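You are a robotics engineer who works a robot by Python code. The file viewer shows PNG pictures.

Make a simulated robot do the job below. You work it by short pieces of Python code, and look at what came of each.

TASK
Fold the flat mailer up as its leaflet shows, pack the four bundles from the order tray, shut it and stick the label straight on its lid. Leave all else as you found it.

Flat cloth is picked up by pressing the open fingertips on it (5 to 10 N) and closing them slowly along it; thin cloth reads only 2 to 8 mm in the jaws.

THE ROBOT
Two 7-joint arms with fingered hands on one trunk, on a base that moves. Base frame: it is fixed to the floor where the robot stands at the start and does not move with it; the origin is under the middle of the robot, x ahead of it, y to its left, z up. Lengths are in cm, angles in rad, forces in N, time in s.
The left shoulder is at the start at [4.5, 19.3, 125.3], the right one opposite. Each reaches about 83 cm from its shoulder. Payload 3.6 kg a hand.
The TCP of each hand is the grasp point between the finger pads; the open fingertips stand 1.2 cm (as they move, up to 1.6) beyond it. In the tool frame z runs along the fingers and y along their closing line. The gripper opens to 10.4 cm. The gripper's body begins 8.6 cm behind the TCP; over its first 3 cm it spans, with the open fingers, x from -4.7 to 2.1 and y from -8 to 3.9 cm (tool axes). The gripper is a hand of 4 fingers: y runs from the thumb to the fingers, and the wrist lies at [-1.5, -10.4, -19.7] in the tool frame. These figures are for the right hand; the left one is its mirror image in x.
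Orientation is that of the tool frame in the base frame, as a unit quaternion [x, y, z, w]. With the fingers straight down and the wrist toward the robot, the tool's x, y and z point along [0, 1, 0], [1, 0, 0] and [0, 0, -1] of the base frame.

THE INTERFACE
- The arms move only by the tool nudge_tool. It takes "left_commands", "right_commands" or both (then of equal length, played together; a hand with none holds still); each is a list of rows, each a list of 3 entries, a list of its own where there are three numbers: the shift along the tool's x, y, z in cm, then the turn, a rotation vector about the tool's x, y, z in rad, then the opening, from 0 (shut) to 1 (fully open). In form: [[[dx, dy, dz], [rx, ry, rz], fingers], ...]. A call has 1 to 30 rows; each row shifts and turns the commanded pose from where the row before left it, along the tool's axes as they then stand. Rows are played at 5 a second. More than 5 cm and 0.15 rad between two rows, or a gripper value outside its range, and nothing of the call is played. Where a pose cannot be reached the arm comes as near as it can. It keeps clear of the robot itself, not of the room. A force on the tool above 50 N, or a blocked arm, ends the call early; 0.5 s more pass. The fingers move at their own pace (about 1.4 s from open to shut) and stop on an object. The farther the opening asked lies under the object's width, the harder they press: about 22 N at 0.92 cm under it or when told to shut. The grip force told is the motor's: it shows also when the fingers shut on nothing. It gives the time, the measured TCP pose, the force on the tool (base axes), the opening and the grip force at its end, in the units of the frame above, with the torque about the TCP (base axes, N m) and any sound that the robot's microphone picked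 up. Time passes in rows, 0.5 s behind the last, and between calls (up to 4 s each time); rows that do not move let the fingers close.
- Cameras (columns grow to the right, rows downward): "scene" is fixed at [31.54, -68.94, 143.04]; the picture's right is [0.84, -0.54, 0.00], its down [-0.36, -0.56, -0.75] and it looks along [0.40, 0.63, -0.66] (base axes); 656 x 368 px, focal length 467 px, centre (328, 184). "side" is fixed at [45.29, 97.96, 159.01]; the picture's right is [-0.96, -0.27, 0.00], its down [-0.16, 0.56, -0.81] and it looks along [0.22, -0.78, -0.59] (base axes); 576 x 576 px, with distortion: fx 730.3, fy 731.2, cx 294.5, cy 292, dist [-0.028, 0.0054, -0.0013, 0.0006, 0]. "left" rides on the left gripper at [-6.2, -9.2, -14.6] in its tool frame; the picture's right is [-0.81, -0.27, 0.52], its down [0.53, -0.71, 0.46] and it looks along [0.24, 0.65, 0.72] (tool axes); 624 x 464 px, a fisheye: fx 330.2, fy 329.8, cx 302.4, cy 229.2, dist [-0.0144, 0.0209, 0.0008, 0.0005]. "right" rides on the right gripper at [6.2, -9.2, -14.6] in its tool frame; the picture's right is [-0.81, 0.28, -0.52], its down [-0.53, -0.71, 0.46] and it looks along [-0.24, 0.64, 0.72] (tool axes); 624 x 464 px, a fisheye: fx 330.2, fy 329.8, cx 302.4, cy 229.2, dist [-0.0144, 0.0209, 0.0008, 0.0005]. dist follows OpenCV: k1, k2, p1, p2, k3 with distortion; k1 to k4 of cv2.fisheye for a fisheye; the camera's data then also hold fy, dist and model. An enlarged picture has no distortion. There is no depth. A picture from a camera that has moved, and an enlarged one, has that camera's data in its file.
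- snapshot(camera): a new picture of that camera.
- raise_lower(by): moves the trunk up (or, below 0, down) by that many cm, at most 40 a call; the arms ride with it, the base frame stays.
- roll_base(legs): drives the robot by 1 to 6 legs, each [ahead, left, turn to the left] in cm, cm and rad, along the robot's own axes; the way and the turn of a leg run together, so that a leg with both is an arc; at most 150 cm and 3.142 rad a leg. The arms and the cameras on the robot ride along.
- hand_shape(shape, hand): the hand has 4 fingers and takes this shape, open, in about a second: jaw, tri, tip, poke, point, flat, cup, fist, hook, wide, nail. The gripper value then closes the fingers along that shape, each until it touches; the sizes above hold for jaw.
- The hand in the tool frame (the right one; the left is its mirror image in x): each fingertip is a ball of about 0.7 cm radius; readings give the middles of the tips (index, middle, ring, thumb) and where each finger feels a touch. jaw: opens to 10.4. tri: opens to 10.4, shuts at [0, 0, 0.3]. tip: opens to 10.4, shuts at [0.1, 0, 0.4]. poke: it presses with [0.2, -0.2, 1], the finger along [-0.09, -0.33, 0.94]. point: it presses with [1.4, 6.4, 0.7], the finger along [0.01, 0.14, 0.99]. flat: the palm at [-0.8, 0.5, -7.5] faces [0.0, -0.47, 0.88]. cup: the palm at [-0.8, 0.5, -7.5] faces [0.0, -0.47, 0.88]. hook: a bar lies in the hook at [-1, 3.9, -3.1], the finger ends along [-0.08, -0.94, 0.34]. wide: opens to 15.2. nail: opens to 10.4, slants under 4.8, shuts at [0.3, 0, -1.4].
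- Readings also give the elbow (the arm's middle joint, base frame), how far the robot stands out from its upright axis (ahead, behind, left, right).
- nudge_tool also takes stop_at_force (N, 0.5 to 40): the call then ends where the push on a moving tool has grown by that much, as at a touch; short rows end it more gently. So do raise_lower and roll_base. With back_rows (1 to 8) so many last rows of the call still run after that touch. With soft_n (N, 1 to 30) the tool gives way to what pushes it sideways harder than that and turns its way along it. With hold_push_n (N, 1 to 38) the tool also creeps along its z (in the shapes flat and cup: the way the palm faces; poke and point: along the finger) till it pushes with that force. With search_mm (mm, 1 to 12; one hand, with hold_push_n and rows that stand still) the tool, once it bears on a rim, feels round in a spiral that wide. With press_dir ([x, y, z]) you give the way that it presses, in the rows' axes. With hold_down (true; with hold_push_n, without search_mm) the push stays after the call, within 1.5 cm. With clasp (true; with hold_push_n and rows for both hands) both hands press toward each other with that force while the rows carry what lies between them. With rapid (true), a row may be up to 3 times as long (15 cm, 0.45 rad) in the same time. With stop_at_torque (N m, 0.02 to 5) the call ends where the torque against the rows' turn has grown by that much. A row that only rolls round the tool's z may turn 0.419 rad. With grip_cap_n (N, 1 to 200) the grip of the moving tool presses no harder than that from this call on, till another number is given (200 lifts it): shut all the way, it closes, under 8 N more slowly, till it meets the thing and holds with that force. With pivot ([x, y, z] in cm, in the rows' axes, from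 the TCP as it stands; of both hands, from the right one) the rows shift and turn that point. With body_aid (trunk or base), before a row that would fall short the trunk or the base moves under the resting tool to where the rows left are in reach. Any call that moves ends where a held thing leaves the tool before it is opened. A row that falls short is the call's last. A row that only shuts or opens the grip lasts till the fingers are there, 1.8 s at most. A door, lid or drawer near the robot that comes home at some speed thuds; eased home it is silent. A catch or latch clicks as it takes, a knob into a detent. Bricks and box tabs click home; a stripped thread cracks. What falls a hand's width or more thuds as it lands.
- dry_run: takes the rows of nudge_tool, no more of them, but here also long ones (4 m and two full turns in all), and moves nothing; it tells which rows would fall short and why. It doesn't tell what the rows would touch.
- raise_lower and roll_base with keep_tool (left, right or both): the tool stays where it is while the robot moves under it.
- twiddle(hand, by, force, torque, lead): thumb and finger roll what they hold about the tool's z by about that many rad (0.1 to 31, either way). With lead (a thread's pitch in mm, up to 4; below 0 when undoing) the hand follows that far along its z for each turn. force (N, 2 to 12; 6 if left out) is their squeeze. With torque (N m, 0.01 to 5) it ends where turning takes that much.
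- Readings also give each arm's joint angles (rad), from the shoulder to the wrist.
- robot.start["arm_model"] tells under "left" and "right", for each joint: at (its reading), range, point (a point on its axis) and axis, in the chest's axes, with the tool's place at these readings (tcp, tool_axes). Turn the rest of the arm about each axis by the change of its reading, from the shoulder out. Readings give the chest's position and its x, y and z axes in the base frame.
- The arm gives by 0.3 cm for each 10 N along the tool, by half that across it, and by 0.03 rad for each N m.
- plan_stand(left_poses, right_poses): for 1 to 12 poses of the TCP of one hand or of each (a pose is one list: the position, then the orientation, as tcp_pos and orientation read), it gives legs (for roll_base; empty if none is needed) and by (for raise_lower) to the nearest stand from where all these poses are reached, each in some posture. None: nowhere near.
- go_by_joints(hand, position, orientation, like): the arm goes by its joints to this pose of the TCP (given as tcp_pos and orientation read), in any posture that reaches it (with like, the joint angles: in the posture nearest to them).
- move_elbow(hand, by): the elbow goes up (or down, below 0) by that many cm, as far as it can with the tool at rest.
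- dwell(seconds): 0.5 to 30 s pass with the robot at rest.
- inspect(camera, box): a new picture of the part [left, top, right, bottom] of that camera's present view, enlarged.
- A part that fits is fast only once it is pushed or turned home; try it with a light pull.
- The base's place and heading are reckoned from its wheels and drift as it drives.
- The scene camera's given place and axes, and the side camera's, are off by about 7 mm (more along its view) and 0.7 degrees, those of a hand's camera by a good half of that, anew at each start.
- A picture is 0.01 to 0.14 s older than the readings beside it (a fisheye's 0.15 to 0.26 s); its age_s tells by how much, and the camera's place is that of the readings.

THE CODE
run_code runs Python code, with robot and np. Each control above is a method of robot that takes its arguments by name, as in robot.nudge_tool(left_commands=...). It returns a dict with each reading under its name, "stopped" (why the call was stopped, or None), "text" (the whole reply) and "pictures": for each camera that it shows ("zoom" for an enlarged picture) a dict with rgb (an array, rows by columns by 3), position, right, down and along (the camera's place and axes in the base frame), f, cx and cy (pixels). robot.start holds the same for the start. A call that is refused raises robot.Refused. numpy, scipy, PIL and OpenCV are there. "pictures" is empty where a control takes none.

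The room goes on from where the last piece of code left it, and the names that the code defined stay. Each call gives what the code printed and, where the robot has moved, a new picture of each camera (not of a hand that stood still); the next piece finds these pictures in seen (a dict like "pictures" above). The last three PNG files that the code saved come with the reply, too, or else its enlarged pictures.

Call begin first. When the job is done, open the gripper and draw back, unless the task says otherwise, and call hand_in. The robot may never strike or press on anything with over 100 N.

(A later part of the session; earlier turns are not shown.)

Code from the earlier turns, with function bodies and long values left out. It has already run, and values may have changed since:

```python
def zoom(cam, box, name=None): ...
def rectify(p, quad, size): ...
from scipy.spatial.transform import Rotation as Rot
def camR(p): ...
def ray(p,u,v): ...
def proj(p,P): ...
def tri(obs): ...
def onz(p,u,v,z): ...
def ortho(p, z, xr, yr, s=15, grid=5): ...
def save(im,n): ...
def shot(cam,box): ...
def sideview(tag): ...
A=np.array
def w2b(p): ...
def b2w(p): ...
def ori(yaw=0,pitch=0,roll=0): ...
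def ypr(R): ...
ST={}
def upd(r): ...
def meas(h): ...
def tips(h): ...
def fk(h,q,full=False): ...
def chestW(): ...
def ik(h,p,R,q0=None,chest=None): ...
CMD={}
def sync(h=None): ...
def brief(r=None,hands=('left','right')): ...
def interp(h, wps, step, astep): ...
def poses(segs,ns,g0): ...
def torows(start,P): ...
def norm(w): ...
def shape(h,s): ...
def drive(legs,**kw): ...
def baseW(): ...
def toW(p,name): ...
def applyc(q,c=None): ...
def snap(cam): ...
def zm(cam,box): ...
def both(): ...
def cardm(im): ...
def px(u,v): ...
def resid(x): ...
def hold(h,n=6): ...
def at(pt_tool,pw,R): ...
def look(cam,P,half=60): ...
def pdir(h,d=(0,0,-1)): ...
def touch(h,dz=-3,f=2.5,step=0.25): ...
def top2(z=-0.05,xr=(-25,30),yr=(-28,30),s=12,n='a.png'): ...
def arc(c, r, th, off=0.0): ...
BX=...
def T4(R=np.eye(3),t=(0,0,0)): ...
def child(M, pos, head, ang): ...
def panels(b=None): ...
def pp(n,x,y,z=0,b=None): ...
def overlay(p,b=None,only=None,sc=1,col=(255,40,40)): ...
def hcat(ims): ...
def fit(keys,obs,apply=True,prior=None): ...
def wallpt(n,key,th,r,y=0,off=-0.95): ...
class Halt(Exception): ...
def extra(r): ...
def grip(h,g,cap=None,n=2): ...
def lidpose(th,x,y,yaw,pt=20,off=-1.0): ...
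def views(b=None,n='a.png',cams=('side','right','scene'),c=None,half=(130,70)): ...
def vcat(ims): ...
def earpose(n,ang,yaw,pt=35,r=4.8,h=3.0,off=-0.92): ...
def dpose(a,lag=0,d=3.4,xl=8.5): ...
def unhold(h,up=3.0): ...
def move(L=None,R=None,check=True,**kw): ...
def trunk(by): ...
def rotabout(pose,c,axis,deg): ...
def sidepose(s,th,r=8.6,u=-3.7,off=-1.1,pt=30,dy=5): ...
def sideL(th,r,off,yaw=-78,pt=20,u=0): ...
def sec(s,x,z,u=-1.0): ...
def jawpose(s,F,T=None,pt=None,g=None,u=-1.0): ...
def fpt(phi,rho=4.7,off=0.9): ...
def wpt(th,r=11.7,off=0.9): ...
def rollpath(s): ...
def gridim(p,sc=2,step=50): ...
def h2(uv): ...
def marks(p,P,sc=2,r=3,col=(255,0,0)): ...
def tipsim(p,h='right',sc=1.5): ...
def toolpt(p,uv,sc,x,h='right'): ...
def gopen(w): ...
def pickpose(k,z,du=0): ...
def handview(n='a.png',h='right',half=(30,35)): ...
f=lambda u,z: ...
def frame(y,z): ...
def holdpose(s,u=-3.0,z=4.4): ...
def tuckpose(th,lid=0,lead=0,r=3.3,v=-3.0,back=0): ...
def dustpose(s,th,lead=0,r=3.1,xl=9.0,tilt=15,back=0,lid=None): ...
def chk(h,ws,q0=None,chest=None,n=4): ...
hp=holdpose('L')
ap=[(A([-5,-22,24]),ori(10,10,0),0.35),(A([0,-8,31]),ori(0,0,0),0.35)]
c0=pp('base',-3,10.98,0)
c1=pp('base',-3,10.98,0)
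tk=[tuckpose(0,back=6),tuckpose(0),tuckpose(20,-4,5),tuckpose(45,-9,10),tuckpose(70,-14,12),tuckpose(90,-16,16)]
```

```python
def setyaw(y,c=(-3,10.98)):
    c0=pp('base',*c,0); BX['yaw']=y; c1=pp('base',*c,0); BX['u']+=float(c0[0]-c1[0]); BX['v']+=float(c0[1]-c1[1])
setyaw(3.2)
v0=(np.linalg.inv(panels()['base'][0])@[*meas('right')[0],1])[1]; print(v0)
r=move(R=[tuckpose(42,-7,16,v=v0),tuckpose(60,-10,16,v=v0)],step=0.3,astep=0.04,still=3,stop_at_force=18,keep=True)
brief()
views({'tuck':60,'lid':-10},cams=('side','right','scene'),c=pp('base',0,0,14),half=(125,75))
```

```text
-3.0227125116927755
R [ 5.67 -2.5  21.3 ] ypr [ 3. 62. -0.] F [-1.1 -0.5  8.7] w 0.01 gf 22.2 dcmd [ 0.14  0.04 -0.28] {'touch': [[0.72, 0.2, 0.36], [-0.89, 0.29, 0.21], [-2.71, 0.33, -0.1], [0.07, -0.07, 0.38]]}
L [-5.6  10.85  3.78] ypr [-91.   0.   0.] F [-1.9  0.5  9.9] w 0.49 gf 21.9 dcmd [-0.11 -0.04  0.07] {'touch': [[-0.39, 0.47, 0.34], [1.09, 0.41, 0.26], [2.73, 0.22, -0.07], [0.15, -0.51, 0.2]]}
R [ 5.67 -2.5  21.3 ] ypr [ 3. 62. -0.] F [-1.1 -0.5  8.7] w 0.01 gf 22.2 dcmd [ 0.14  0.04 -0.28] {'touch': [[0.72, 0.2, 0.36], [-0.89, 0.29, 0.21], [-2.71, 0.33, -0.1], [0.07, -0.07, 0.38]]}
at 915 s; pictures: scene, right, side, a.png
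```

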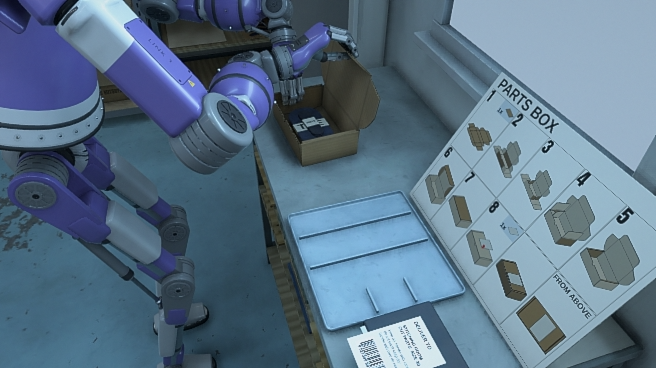

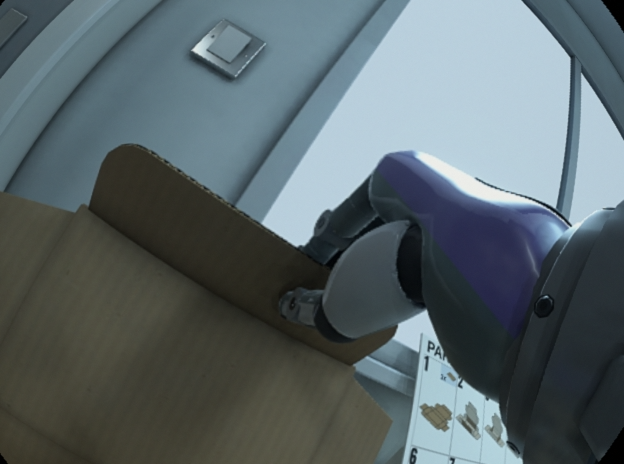

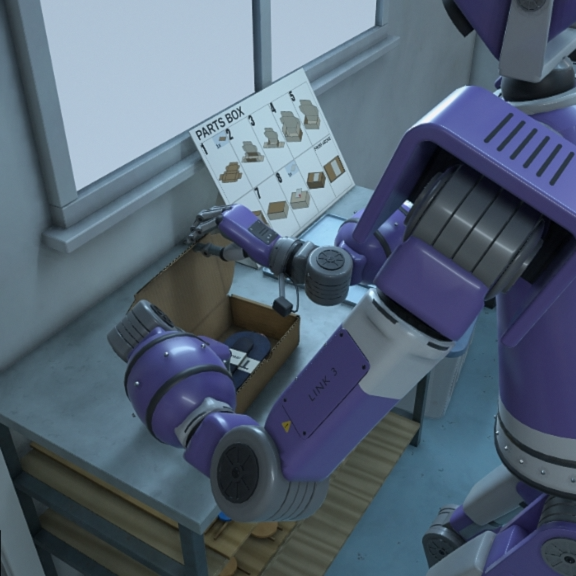

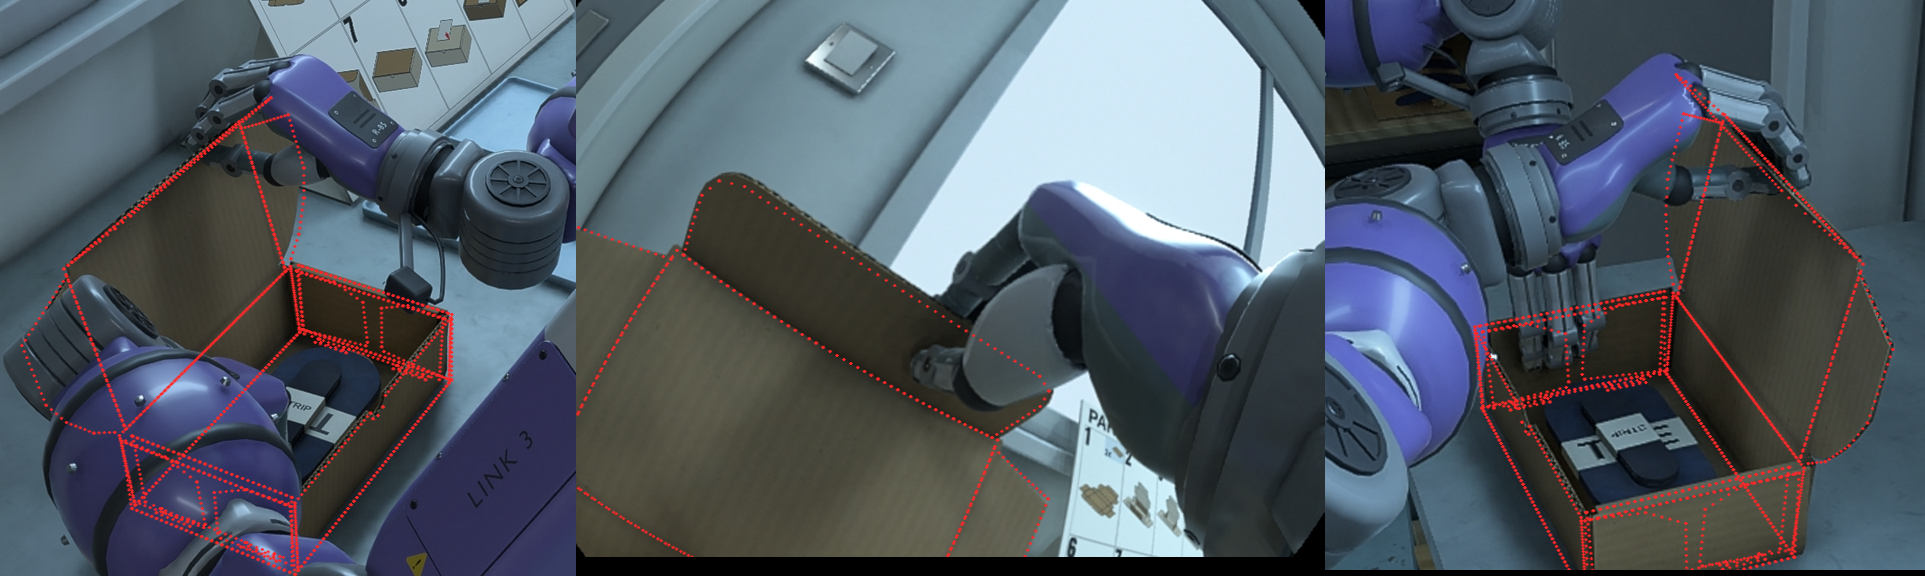

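```python
r=move(R=[tuckpose(80,-12,8,v=v0),tuckpose(100,-13,-2,v=v0)],step=0.3,astep=0.04,still=3,stop_at_force=14,keep=True)
brief()
views({'tuck':97,'lid':-13},cams=('side','right','scene'),c=pp('base',0,0,14),half=(125,75))
```

```text
R [ 5.53 -2.44 18.91] ypr [ 3. 81.  0.] F [-0.7  1.8  7. ] w 0.01 gf 22.2 dcmd [-0.03 -0.03 -0.07] {'touch': [[0.34, 0.07, 0.3], [-1.25, 0.14, 0.44], [-2.77, 0.05, -0.12], [0.0, -0.13, 0.23]]}
L [-5.6  10.86  3.78] ypr [-91.   0.   0.] F [-1.8 -0.4  9.7] w 0.49 gf 21.8 dcmd [-0.12 -0.05  0.07] {'touch': [[-0.4, 0.46, 0.27], [1.01, 0.45, 0.28], [2.79, 0.24, -0.07], [0.17, -0.51, 0.22]]}
R [ 5.53 -2.44 18.91] ypr [ 3. 81.  0.] F [-0.7  1.8  7. ] w 0.01 gf 22.2 dcmd [-0.03 -0.03 -0.07] {'touch': [[0.34, 0.07, 0.3], [-1.25, 0.14, 0.44], [-2.77, 0.05, -0.12], [0.0, -0.13, 0.23]]}
at 917 s; pictures: scene, right, side, a.png
```

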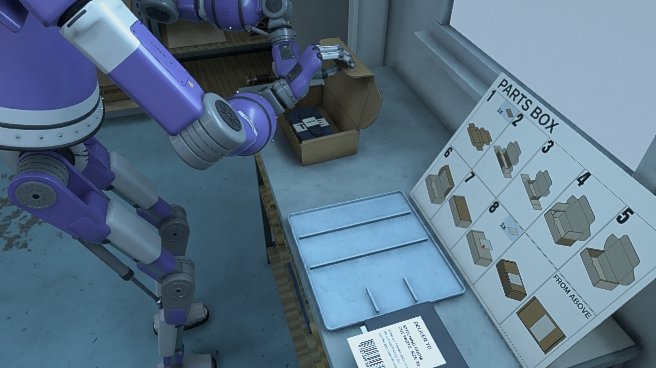

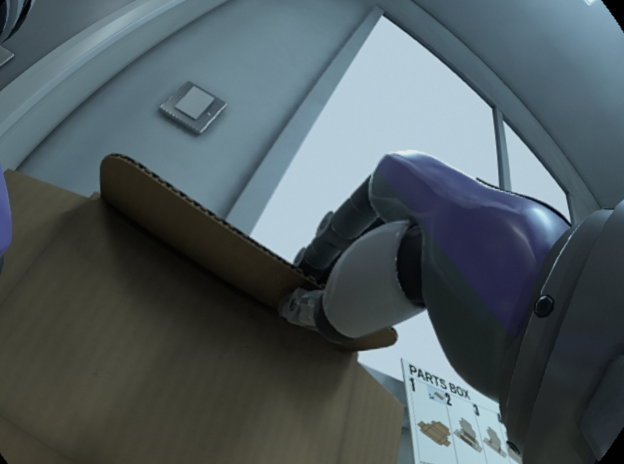

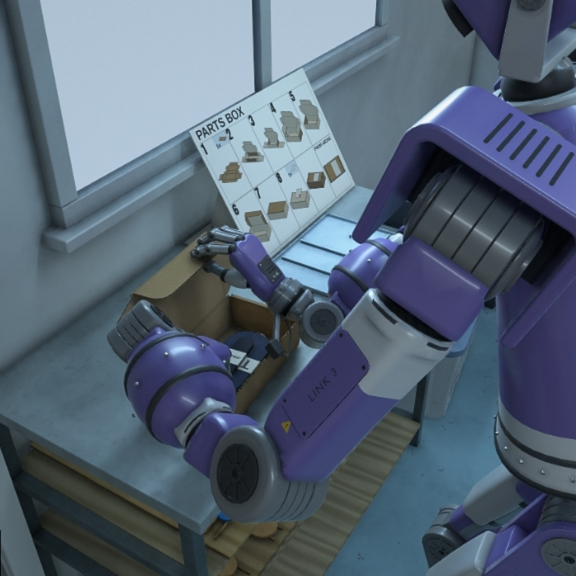

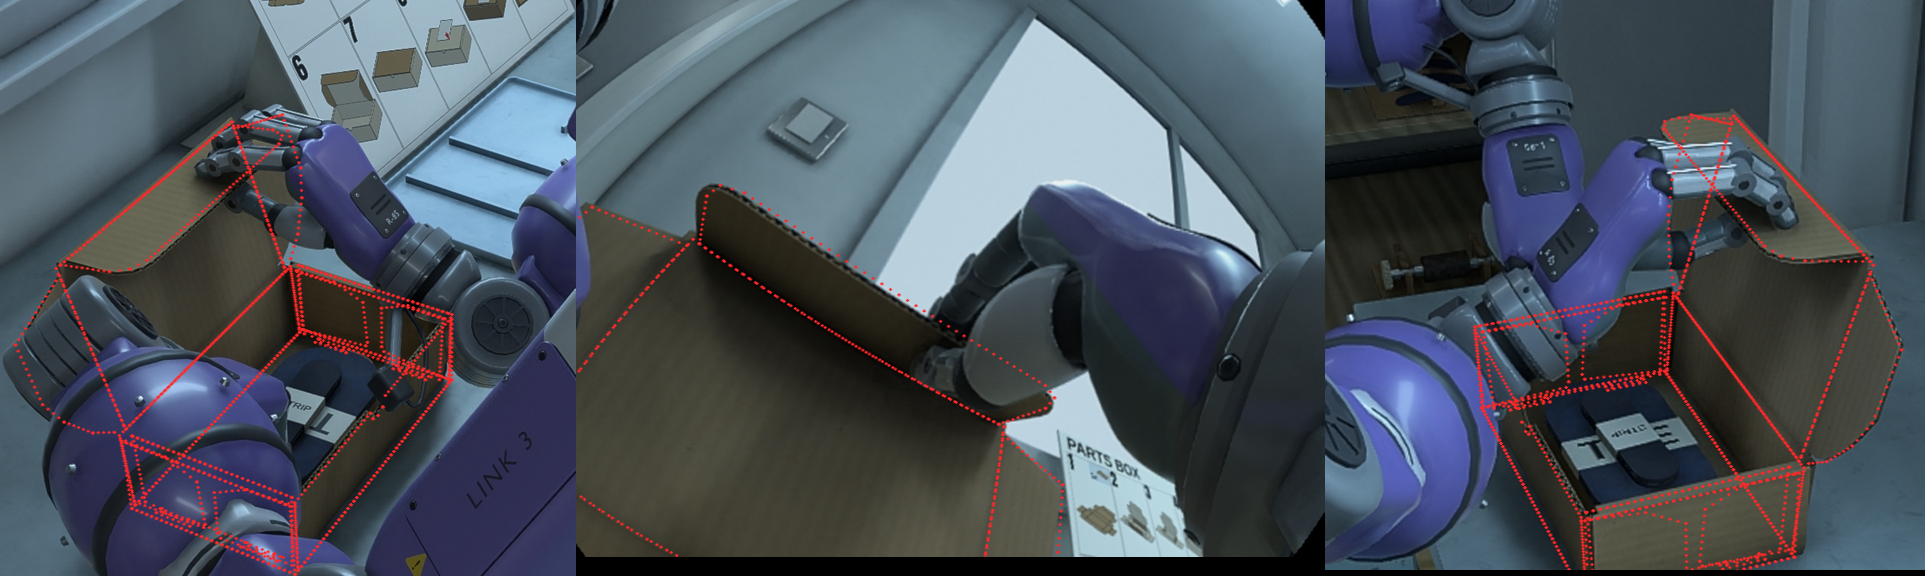

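```python
r=move(R=[tuckpose(80,-7,0,v=v0),tuckpose(63,0,0,v=v0)],step=0.4,astep=0.05,still=2,stop_at_force=14,keep=True)
grip('right',0.3,n=3)
w=tuckpose(63,0,0,v=v0,back=5.5)
move(R=w,step=1,still=2)
views({'tuck':62,'lid':0},cams=('side','right','scene'),c=pp('base',0,0,14),half=(125,75))
```

```text
R [ 3.19 -2.64 20.59] ypr [ 3. 59.  0.] F [0.5 2.2 1.1] w 0.01 gf 21.6 dcmd [-0.04  0.04  0.23] {'touch': [[0.38, 0.14, 0.36], [-1.19, 0.17, 0.29], [-2.82, 0.05, -0.05], [-0.02, -0.19, 0.21]]}
R [ 3.23 -2.76 20.71] ypr [ 2. 59.  0.] F [-0.1  0.6  0.2] w 2.96 gf 0.0 dcmd [-0.08  0.16  0.11] 
R [-1.5  -2.88 23.68] ypr [ 4. 58. -0.] F [-0.1  0.2  0.5] w 2.96 gf 0.1 dcmd [-0.04  0.01  0.01]
at 924 s; pictures: scene, right, side, a.png
```

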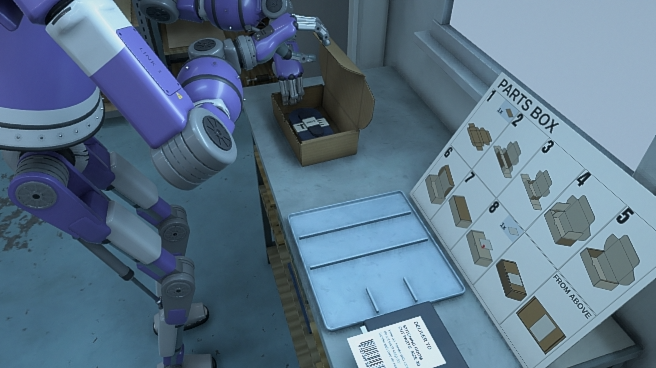

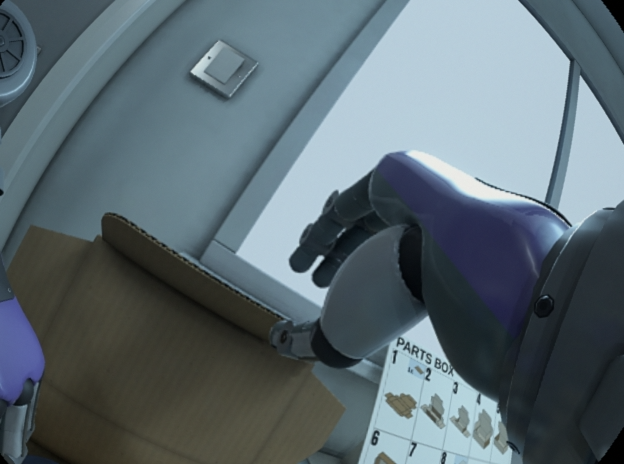

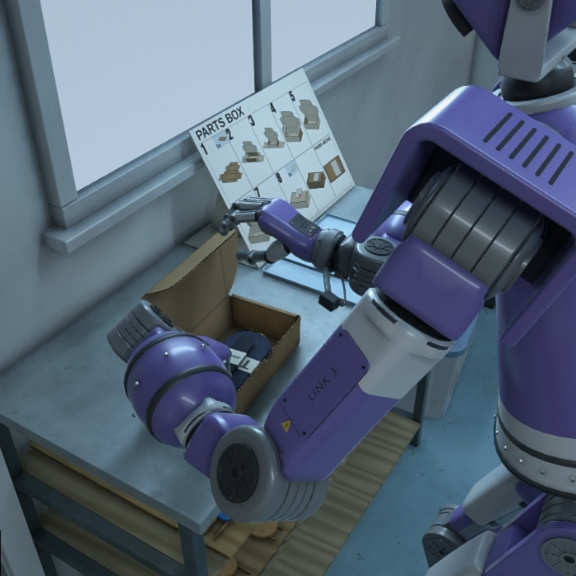

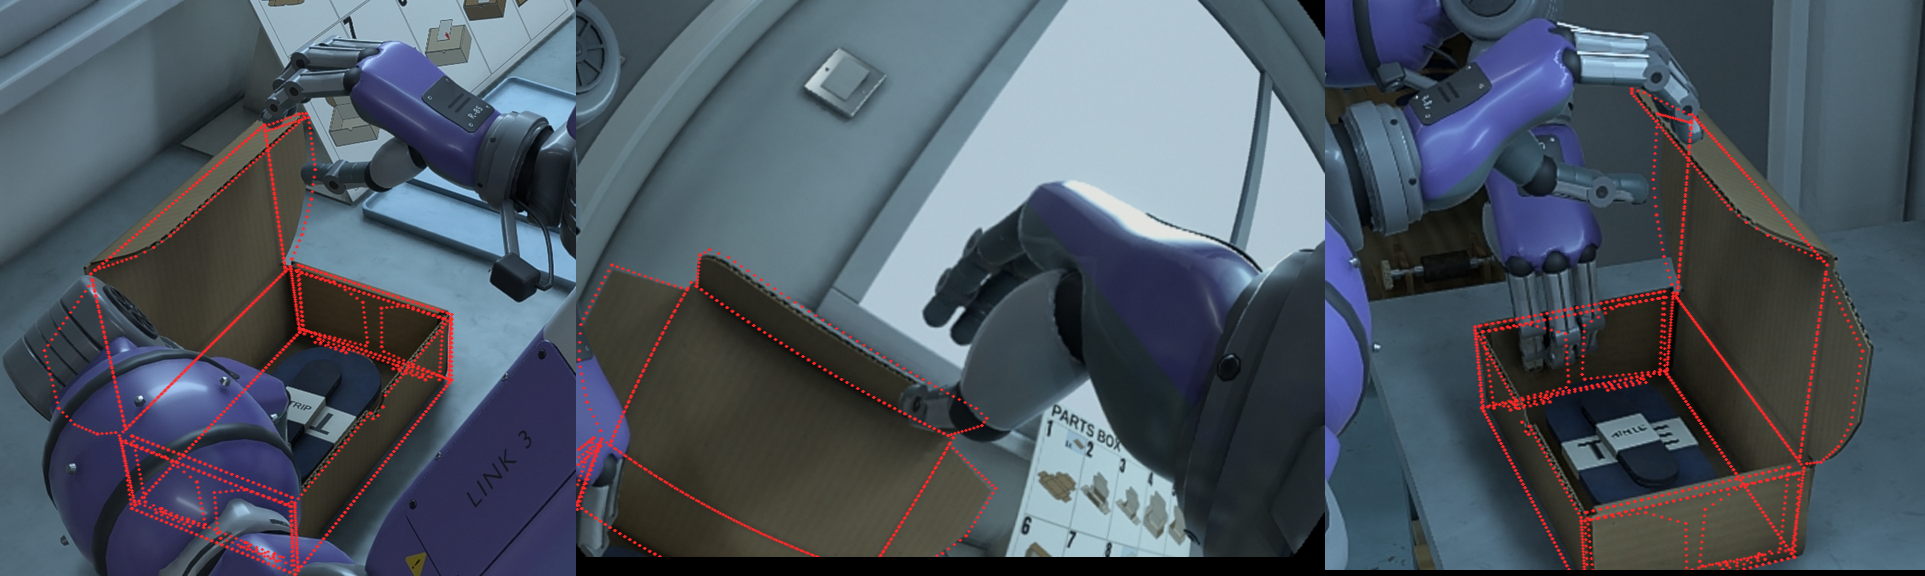

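```python
BX.update(tuck=64,lid=-3)
K=dict(r=3.5,xl=8.3,tilt=15)
ap=[(A([-6,-12,24]),ori(10,50,20),0.35),(A([-1,-22,18]),Rot.from_matrix(dustpose('R',0,**K)[1]).as_matrix(),0.35),dustpose('R',0,back=6,**K)+(0.35,)]
dr=[dustpose('R',0,**K),dustpose('R',15,20,lid=0,**K),dustpose('R',35,28,lid=1,**K),dustpose('R',55,25,lid=0,**K),dustpose('R',75,15,lid=-1,**K),dustpose('R',95,2,lid=-3,**K)]
move(R=ap+dr,dry=True)
hold('left',16)
move(R=ap,step=2,still=2)
print(np.round(ST['right_joint angles'],2),b2w(ST['right_elbow']))
views(BX,cams=('side','right','scene'),c=pp('base',0,0,12),half=(125,75))
```

```text
every row is in reach
right fingertips at the last pose, as now bent (base frame): [[81.5, -1.0, 91.5], [80.9, -0.7, 89.9], [79.9, -0.6, 88.5], [82.4, 3.5, 90.9]]
L [-5.64 10.84  3.8 ] ypr [-91.   1.   0.] F [-1.8  0.4 15. ] w 0.51 gf 22.1 dcmd [0. 0. 0.] {'touch': [[-0.41, 0.43, 0.16], [1.06, 0.31, 0.23], [2.68, 0.22, -0.05], [0.08, -0.42, 0.36]]}
R [  7.52 -19.15  15.95] ypr [ 3. -7. 75.] F [ 0.  -0.1 -0.2] w 3.47 gf 0.1 dcmd [-0.03 -0.1   0.01] 
[ 0.93  0.77 -0.82  1.05 -0.66  0.84  2.92] [-27.95 -39.57  31.1 ]
at 931 s; pictures: scene, right, side, a.png
```

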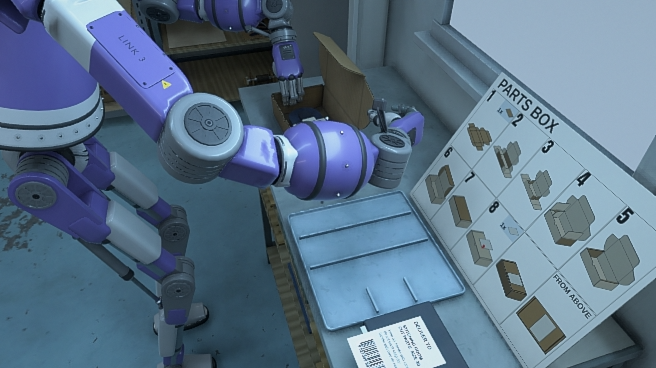

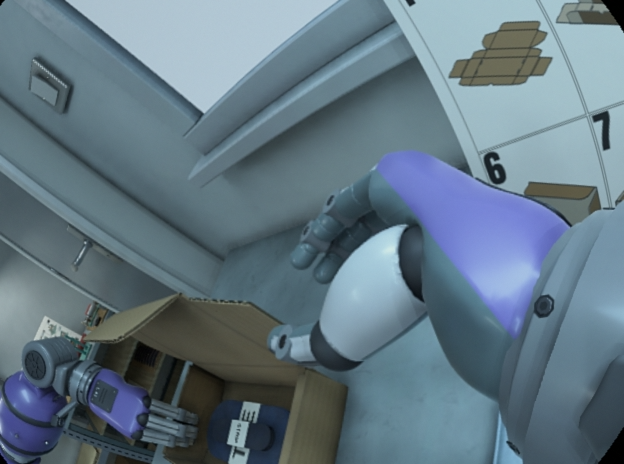

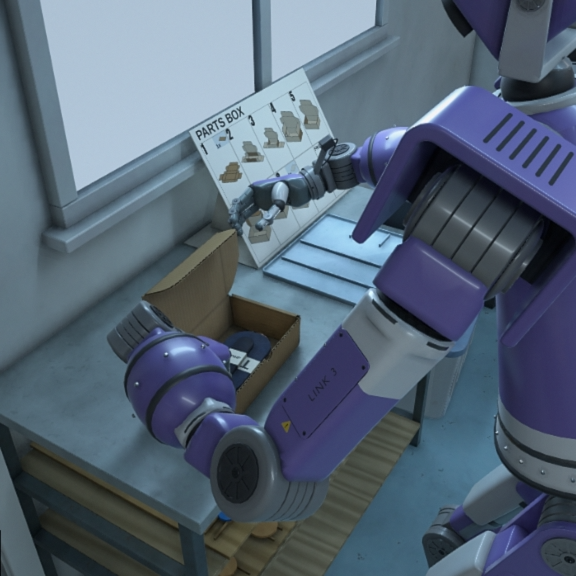

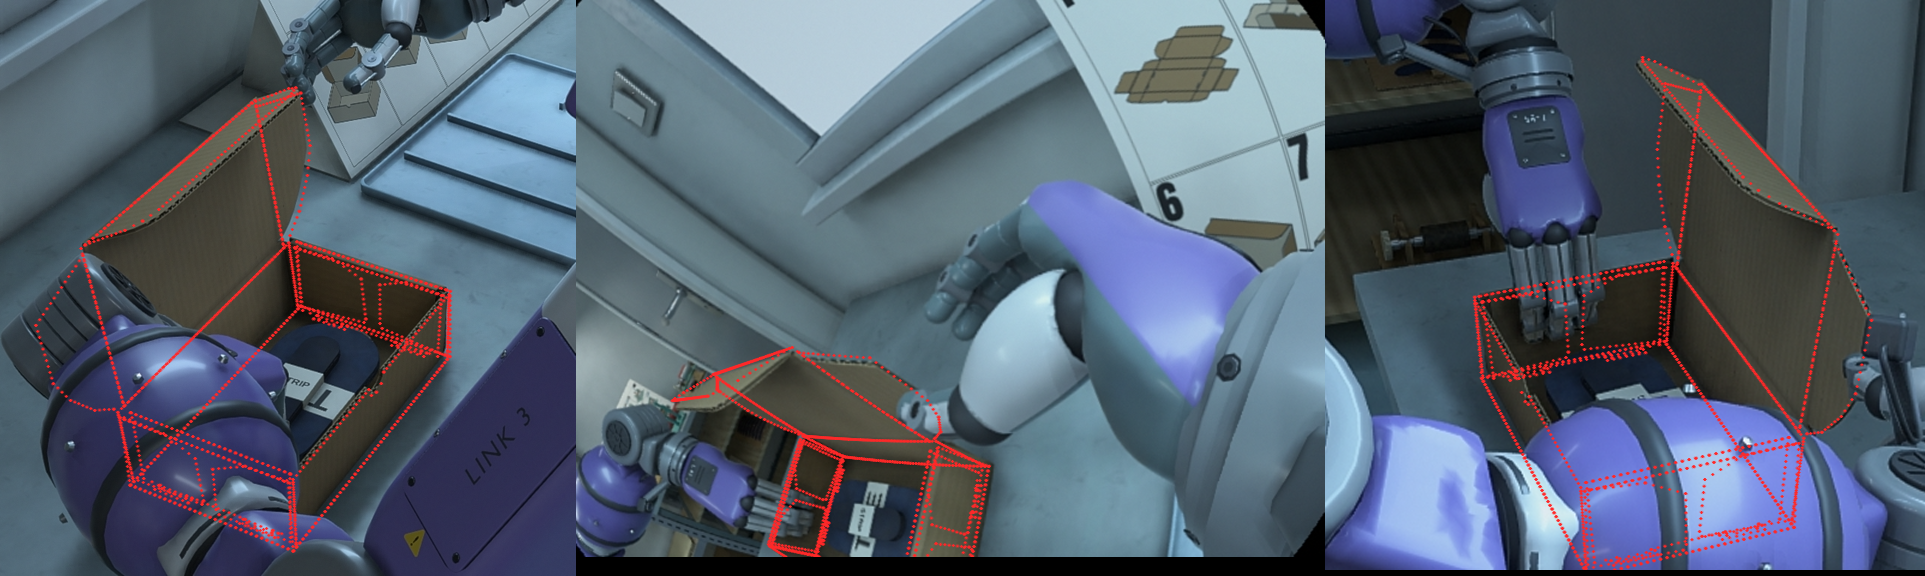

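```python
move(R=dr,dry=True,step=0.5,astep=0.05)
r=move(R=dr[0]+(0.35,),step=0.8,still=2,stop_at_force=2.5)
grip('right',0,cap=22,n=4)
r=move(R=dr[1:3],step=0.4,astep=0.05,still=3,stop_at_force=10,keep=True)
brief(); print(np.round(ST['right_joint angles'],2))
views({'dR':35,'lid':1},cams=('side','right','scene'),c=pp('base',0,0,12),half=(125,75))
```

```text
every row is in reach
right fingertips at the last pose, as now bent (base frame): [[81.6, -0.5, 91.5], [80.9, -0.3, 90.0], [79.9, -0.1, 88.6], [82.9, 4.4, 90.9]]
R [  7.03 -13.44  14.38] ypr [ 3. -7. 75.] F [-0.2  0.2 -0.2] w 3.47 gf 0.0 dcmd [-0.07 -0.03  0.04] 
R [  7.05 -13.47  14.33] ypr [ 3. -7. 75.] F [0.3 0.1 0.2] w 0.0 gf 22.6 dcmd [-0.08 -0.    0.09] {'touch': [[1.1, 0.13, 0.37], [-1.0, 0.13, 0.38], [-2.69, -0.03, -0.06], [0.2, -0.2, 0.32]]}
R [  3.98 -12.78  14.49] ypr [-59.  -1.  72.] F [0.2 2.2 2.1] w 0.0 gf 22.2 dcmd [ 0.06 -0.03  0.13] {'touch': [[0.5, 0.23, 0.35], [-1.08, 0.21, 0.29], [-2.81, 0.23, 0.05], [0.06, -0.18, 0.53]]}
L [-5.54 10.77  3.69] ypr [-91.   1.   0.] F [-0.4 -0.6 15. ] w 0.63 gf 21.5 dcmd [-0.1   0.07  0.11] {'touch': [[-0.55, 0.55, 0.34], [1.1, 0.38, 0.28], [2.75, 0.32, 0.03], [0.07, -0.51, 0.16]]}
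R [  3.98 -12.78  14.49] ypr [-59.  -1.  72.] F [0.2 2.2 2.1] w 0.0 gf 22.2 dcmd [ 0.06 -0.03  0.13] {'touch': [[0.5, 0.23, 0.35], [-1.08, 0.21, 0.29], [-2.81, 0.23, 0.05], [0.06, -0.18, 0.53]]}
[ 0.26  0.33 -0.5   1.88 -0.82 -0.77  2.53]
at 942 s; pictures: scene, right, side, a.png
```

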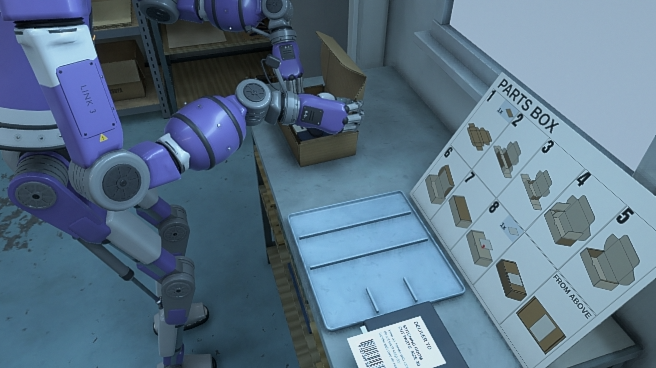

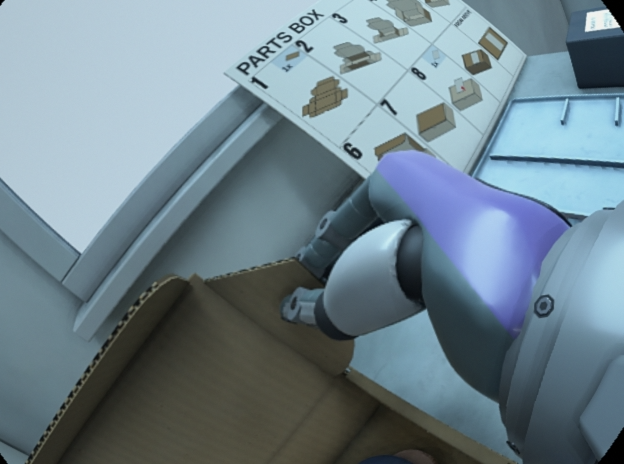

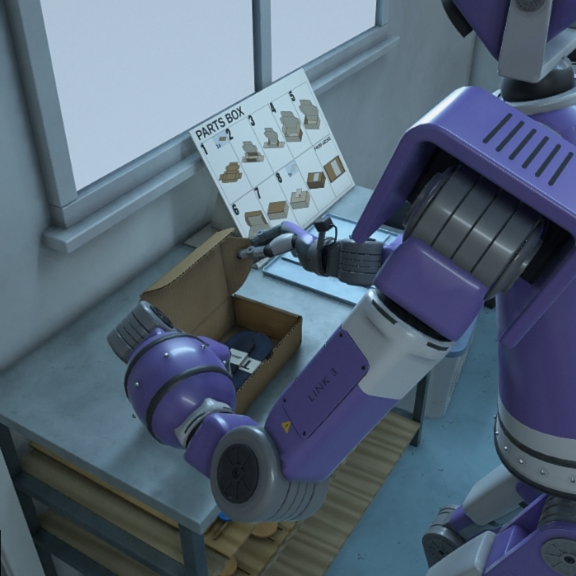

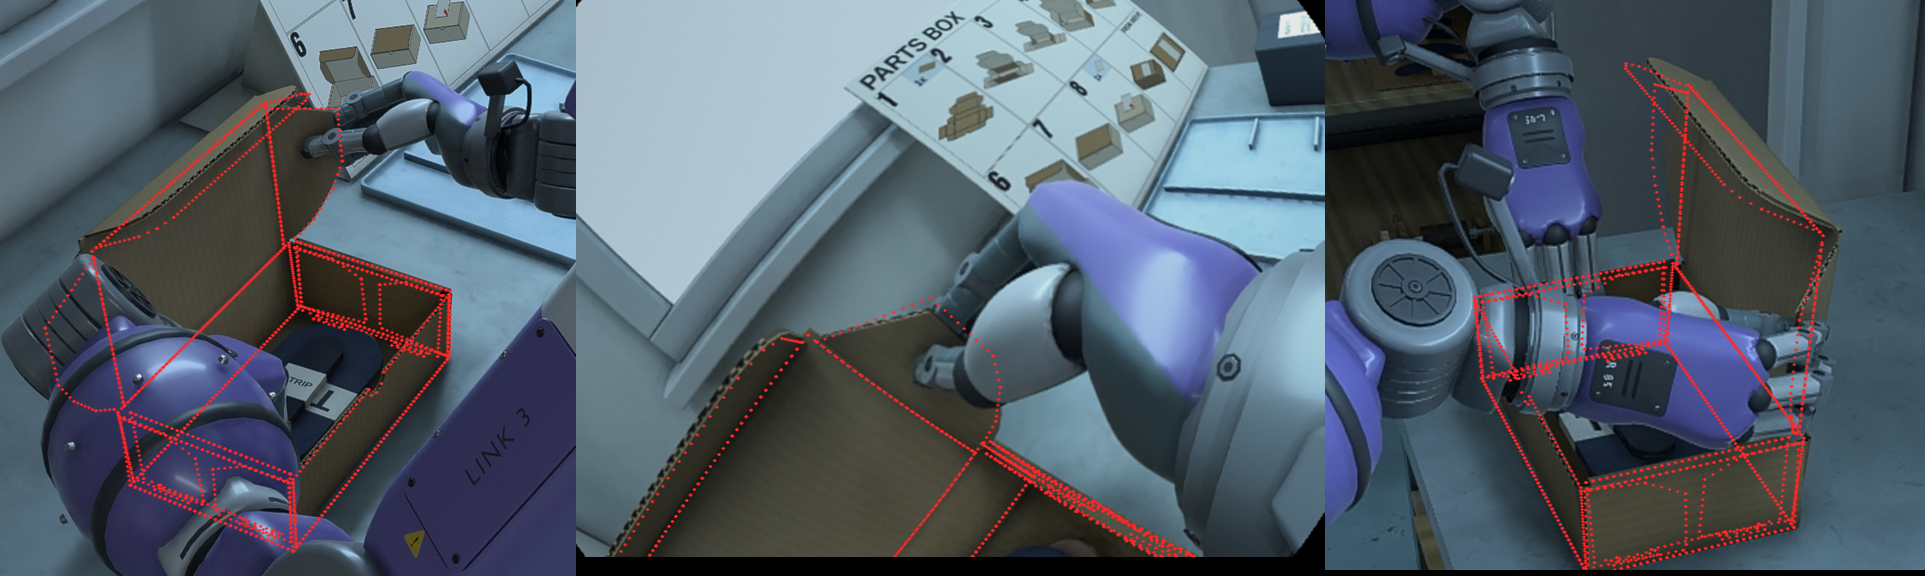

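```python
dr2=[dustpose('R',70,14,lid=-3,**K),dustpose('R',95,6,lid=-3,**K)]
r=move(R=dr2,step=0.4,astep=0.05,still=3,stop_at_force=10,keep=True)
brief(); print(np.round(ST['right_joint angles'],2))
views({'dR':95,'lid':-3},cams=('side','right','scene'),c=pp('base',0,0,12),half=(125,75))
```

```text
R [ 2.9  -9.52 14.8 ] ypr [-97.   2.  68.] F [ 0.8 -1.6 -0.3] w 0.0 gf 22.2 dcmd [0.05 0.04 0.12] {'touch': [[0.6, 0.3, 0.31], [-1.1, 0.21, 0.36], [-2.67, 0.22, 0.01], [0.02, -0.05, 0.31]]}
L [-5.61 10.8   3.71] ypr [-91.   1.   0.] F [-0.4  0.  15.3] w 0.63 gf 22.4 dcmd [-0.03  0.03  0.09] {'touch': [[-0.47, 0.5, 0.36], [1.05, 0.41, 0.3], [2.67, 0.35, -0.09], [0.04, -0.48, 0.22]]}
R [ 2.9  -9.52 14.8 ] ypr [-97.   2.  68.] F [ 0.8 -1.6 -0.3] w 0.0 gf 22.2 dcmd [0.05 0.04 0.12] {'touch': [[0.6, 0.3, 0.31], [-1.1, 0.21, 0.36], [-2.67, 0.22, 0.01], [0.02, -0.05, 0.31]]}
[ 0.44 -0.11 -0.66  1.54 -1.28 -1.52  2.72]
at 946 s; pictures: scene, right, side, a.png
```

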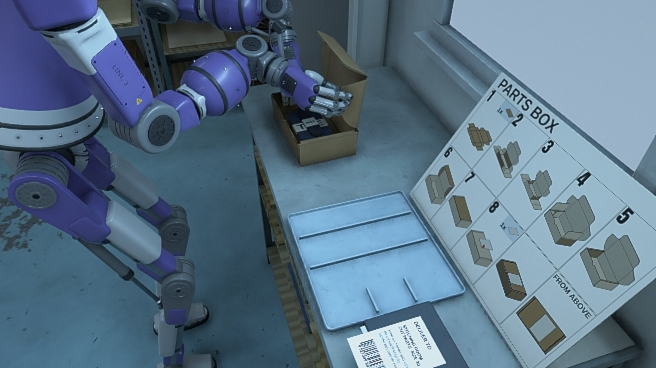

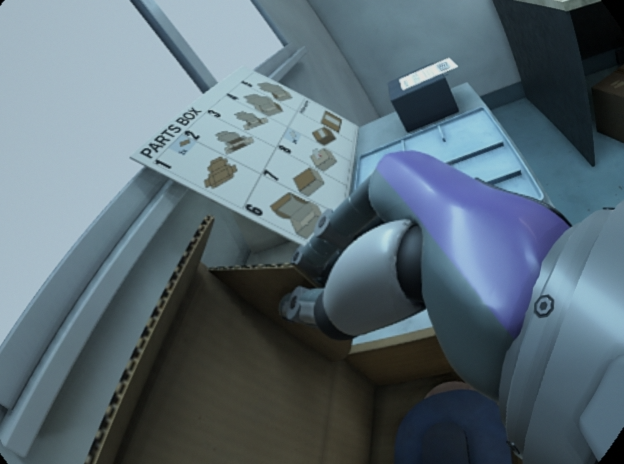

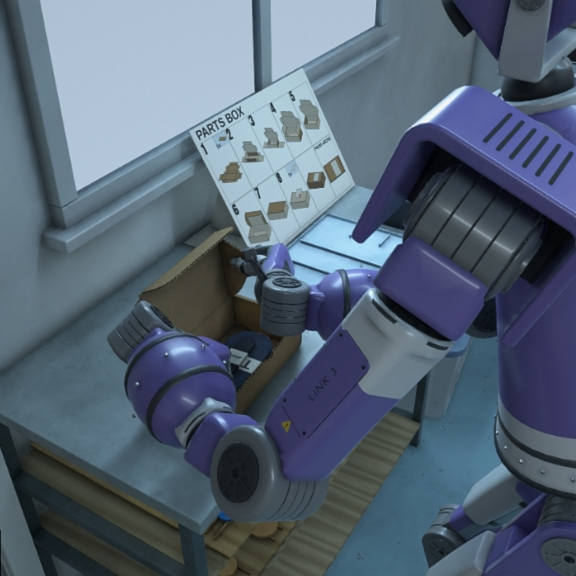

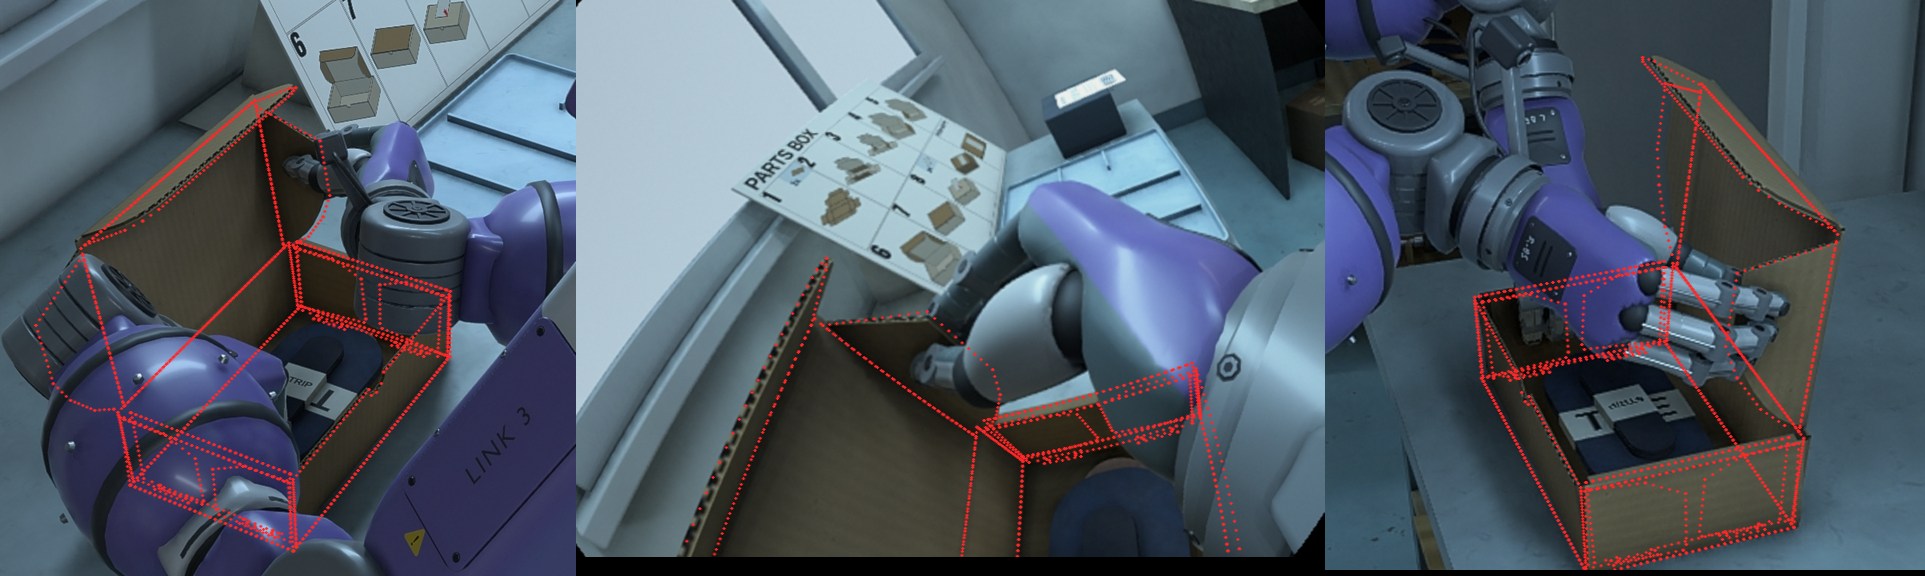

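```python
r=move(R=[dustpose('R',80,0,lid=-3,**K),dustpose('R',63,0,lid=-3,**K)],step=0.5,astep=0.06,still=2,stop_at_force=10,keep=True)
grip('right',0.3,n=3)
move(R=dustpose('R',63,0,lid=-3,back=6,**K),step=1,still=2)
print(np.round(ST['right_joint angles'],2))
views({'dR':60,'lid':-3},cams=('side','right','scene'),c=pp('base',0,0,12),half=(125,75))
```

```text
R [  3.51 -11.6   14.71] ypr [-60.  -3.  68.] F [0.4 0.1 0.7] w 0.0 gf 21.9 dcmd [-0.05  0.03  0.16] {'touch': [[0.58, 0.16, 0.42], [-1.18, 0.12, 0.37], [-2.67, 0.18, 0.06], [0.09, -0.11, 0.28]]}
R [  3.5  -11.58  14.69] ypr [-60.  -3.  68.] F [ 0.1 -0.1  0.6] w 3.03 gf 0.1 dcmd [-0.04  0.01  0.18] 
R [ -1.26 -14.51  17.02] ypr [-60.  -3.  68.] F [-0.4  0.1  0. ] w 3.03 gf 0.2 dcmd [-0.04  0.04  0.06] 
[ 0.21  0.56 -0.61  2.15 -0.69 -1.02  2.56]
at 952 s; pictures: scene, right, side, a.png
```

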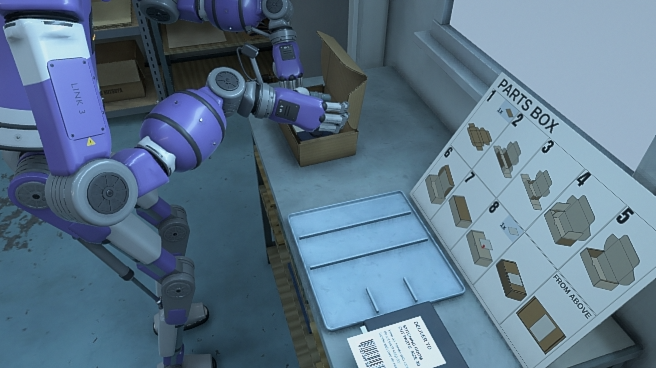

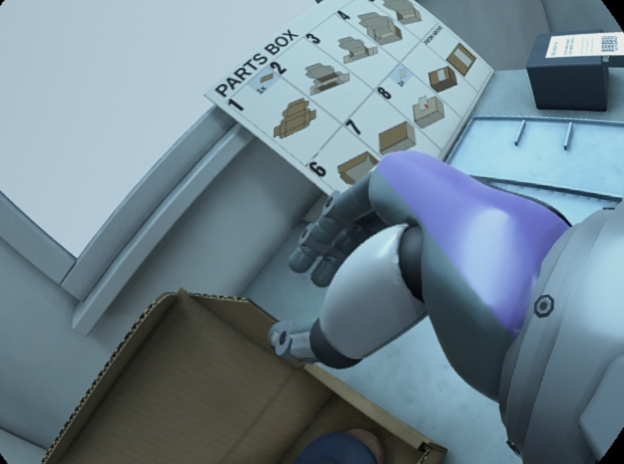

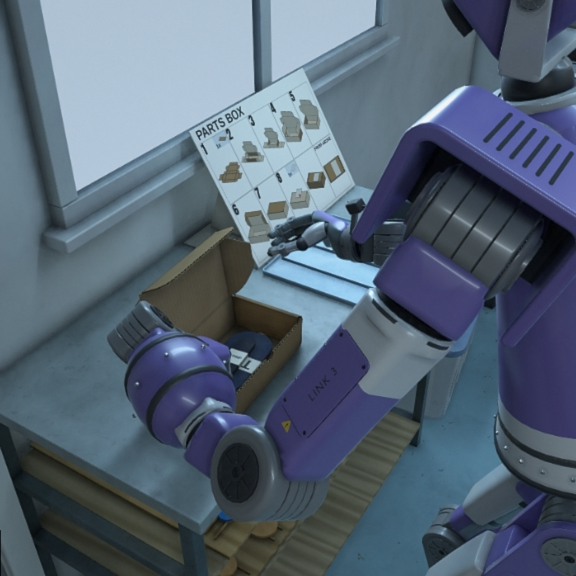

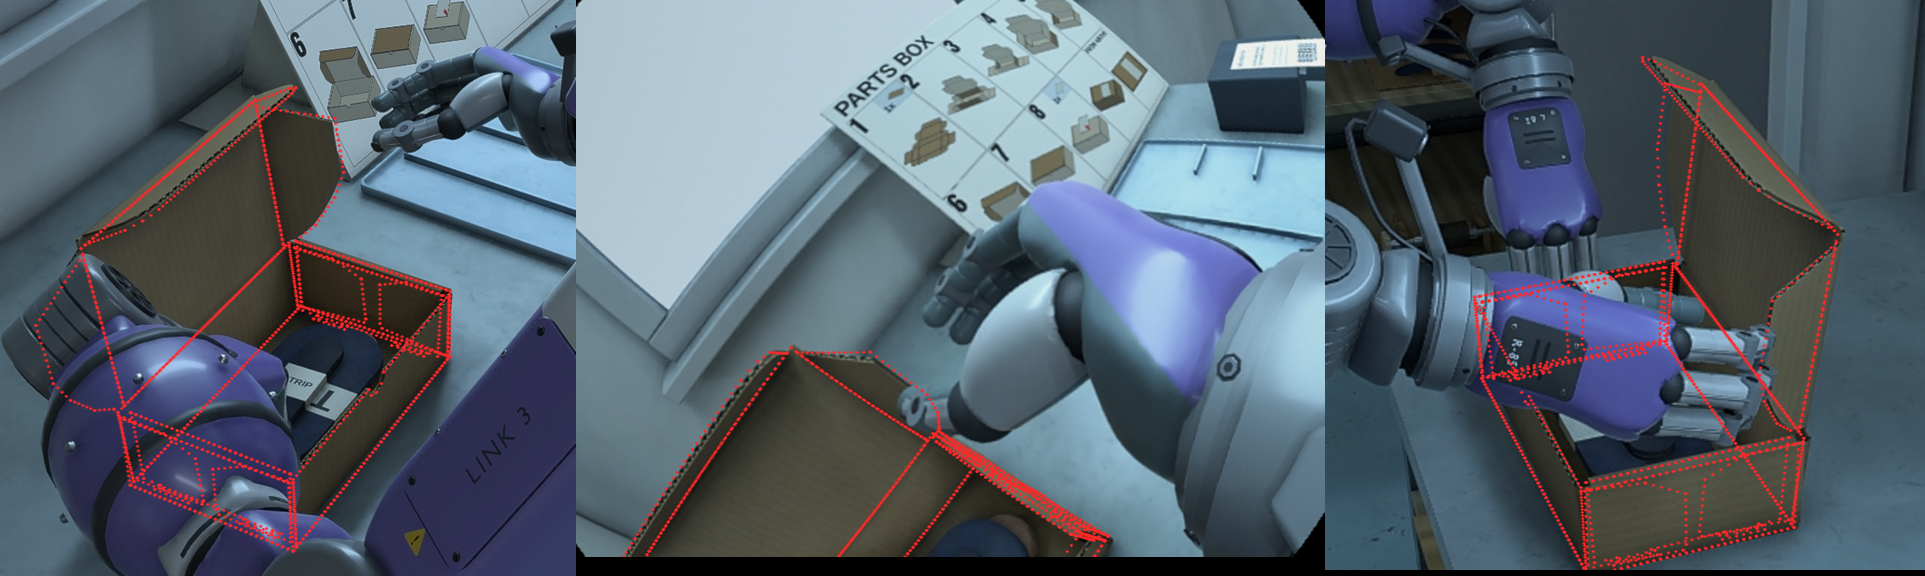

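```python
BX.update(dR=62,lid=-4,tuck=63)
hp=holdpose('R',u=-3.3)
pa=[(A([-5,-18,18]),ori(0,30,25),0.35),(A([-6,-16,15]),ori(55,15,0),0.35),(hp[0]+[0,0,6.5],hp[1],0.35)]
move(R=pa+[hp],dry=True)
move(R=pa,step=2,still=2)
r=move(R=hp+(0.35,),step=0.8,still=2,stop_at_force=3)
print(np.round(ST['right_joint angles'],2))
views(BX,cams=('side','right','scene'),c=pp('base',0,0,12),half=(125,75))
```

```text
every row is in reach
right fingertips at the last pose, as now bent (base frame): [[73.9, 4.8, 80.0], [75.6, 4.6, 80.0], [77.1, 4.2, 80.4], [73.5, 0.2, 80.1]]
R [ -4.67 -11.13  10.64] ypr [93. -0.  0.] F [-0.3  0.2  0.1] w 3.53 gf 0.1 dcmd [-0.06  0.12  0.08] 
R [ -4.57 -11.18   4.14] ypr [93.  0.  0.] F [ 0.2  0.1 -0.1] w 3.53 gf 0.1 dcmd [-0.16  0.17  0.08] 
[ 1.78  0.59 -2.34  1.46 -0.5   0.46  1.5 ]
at 963 s; pictures: scene, right, side, a.png
```

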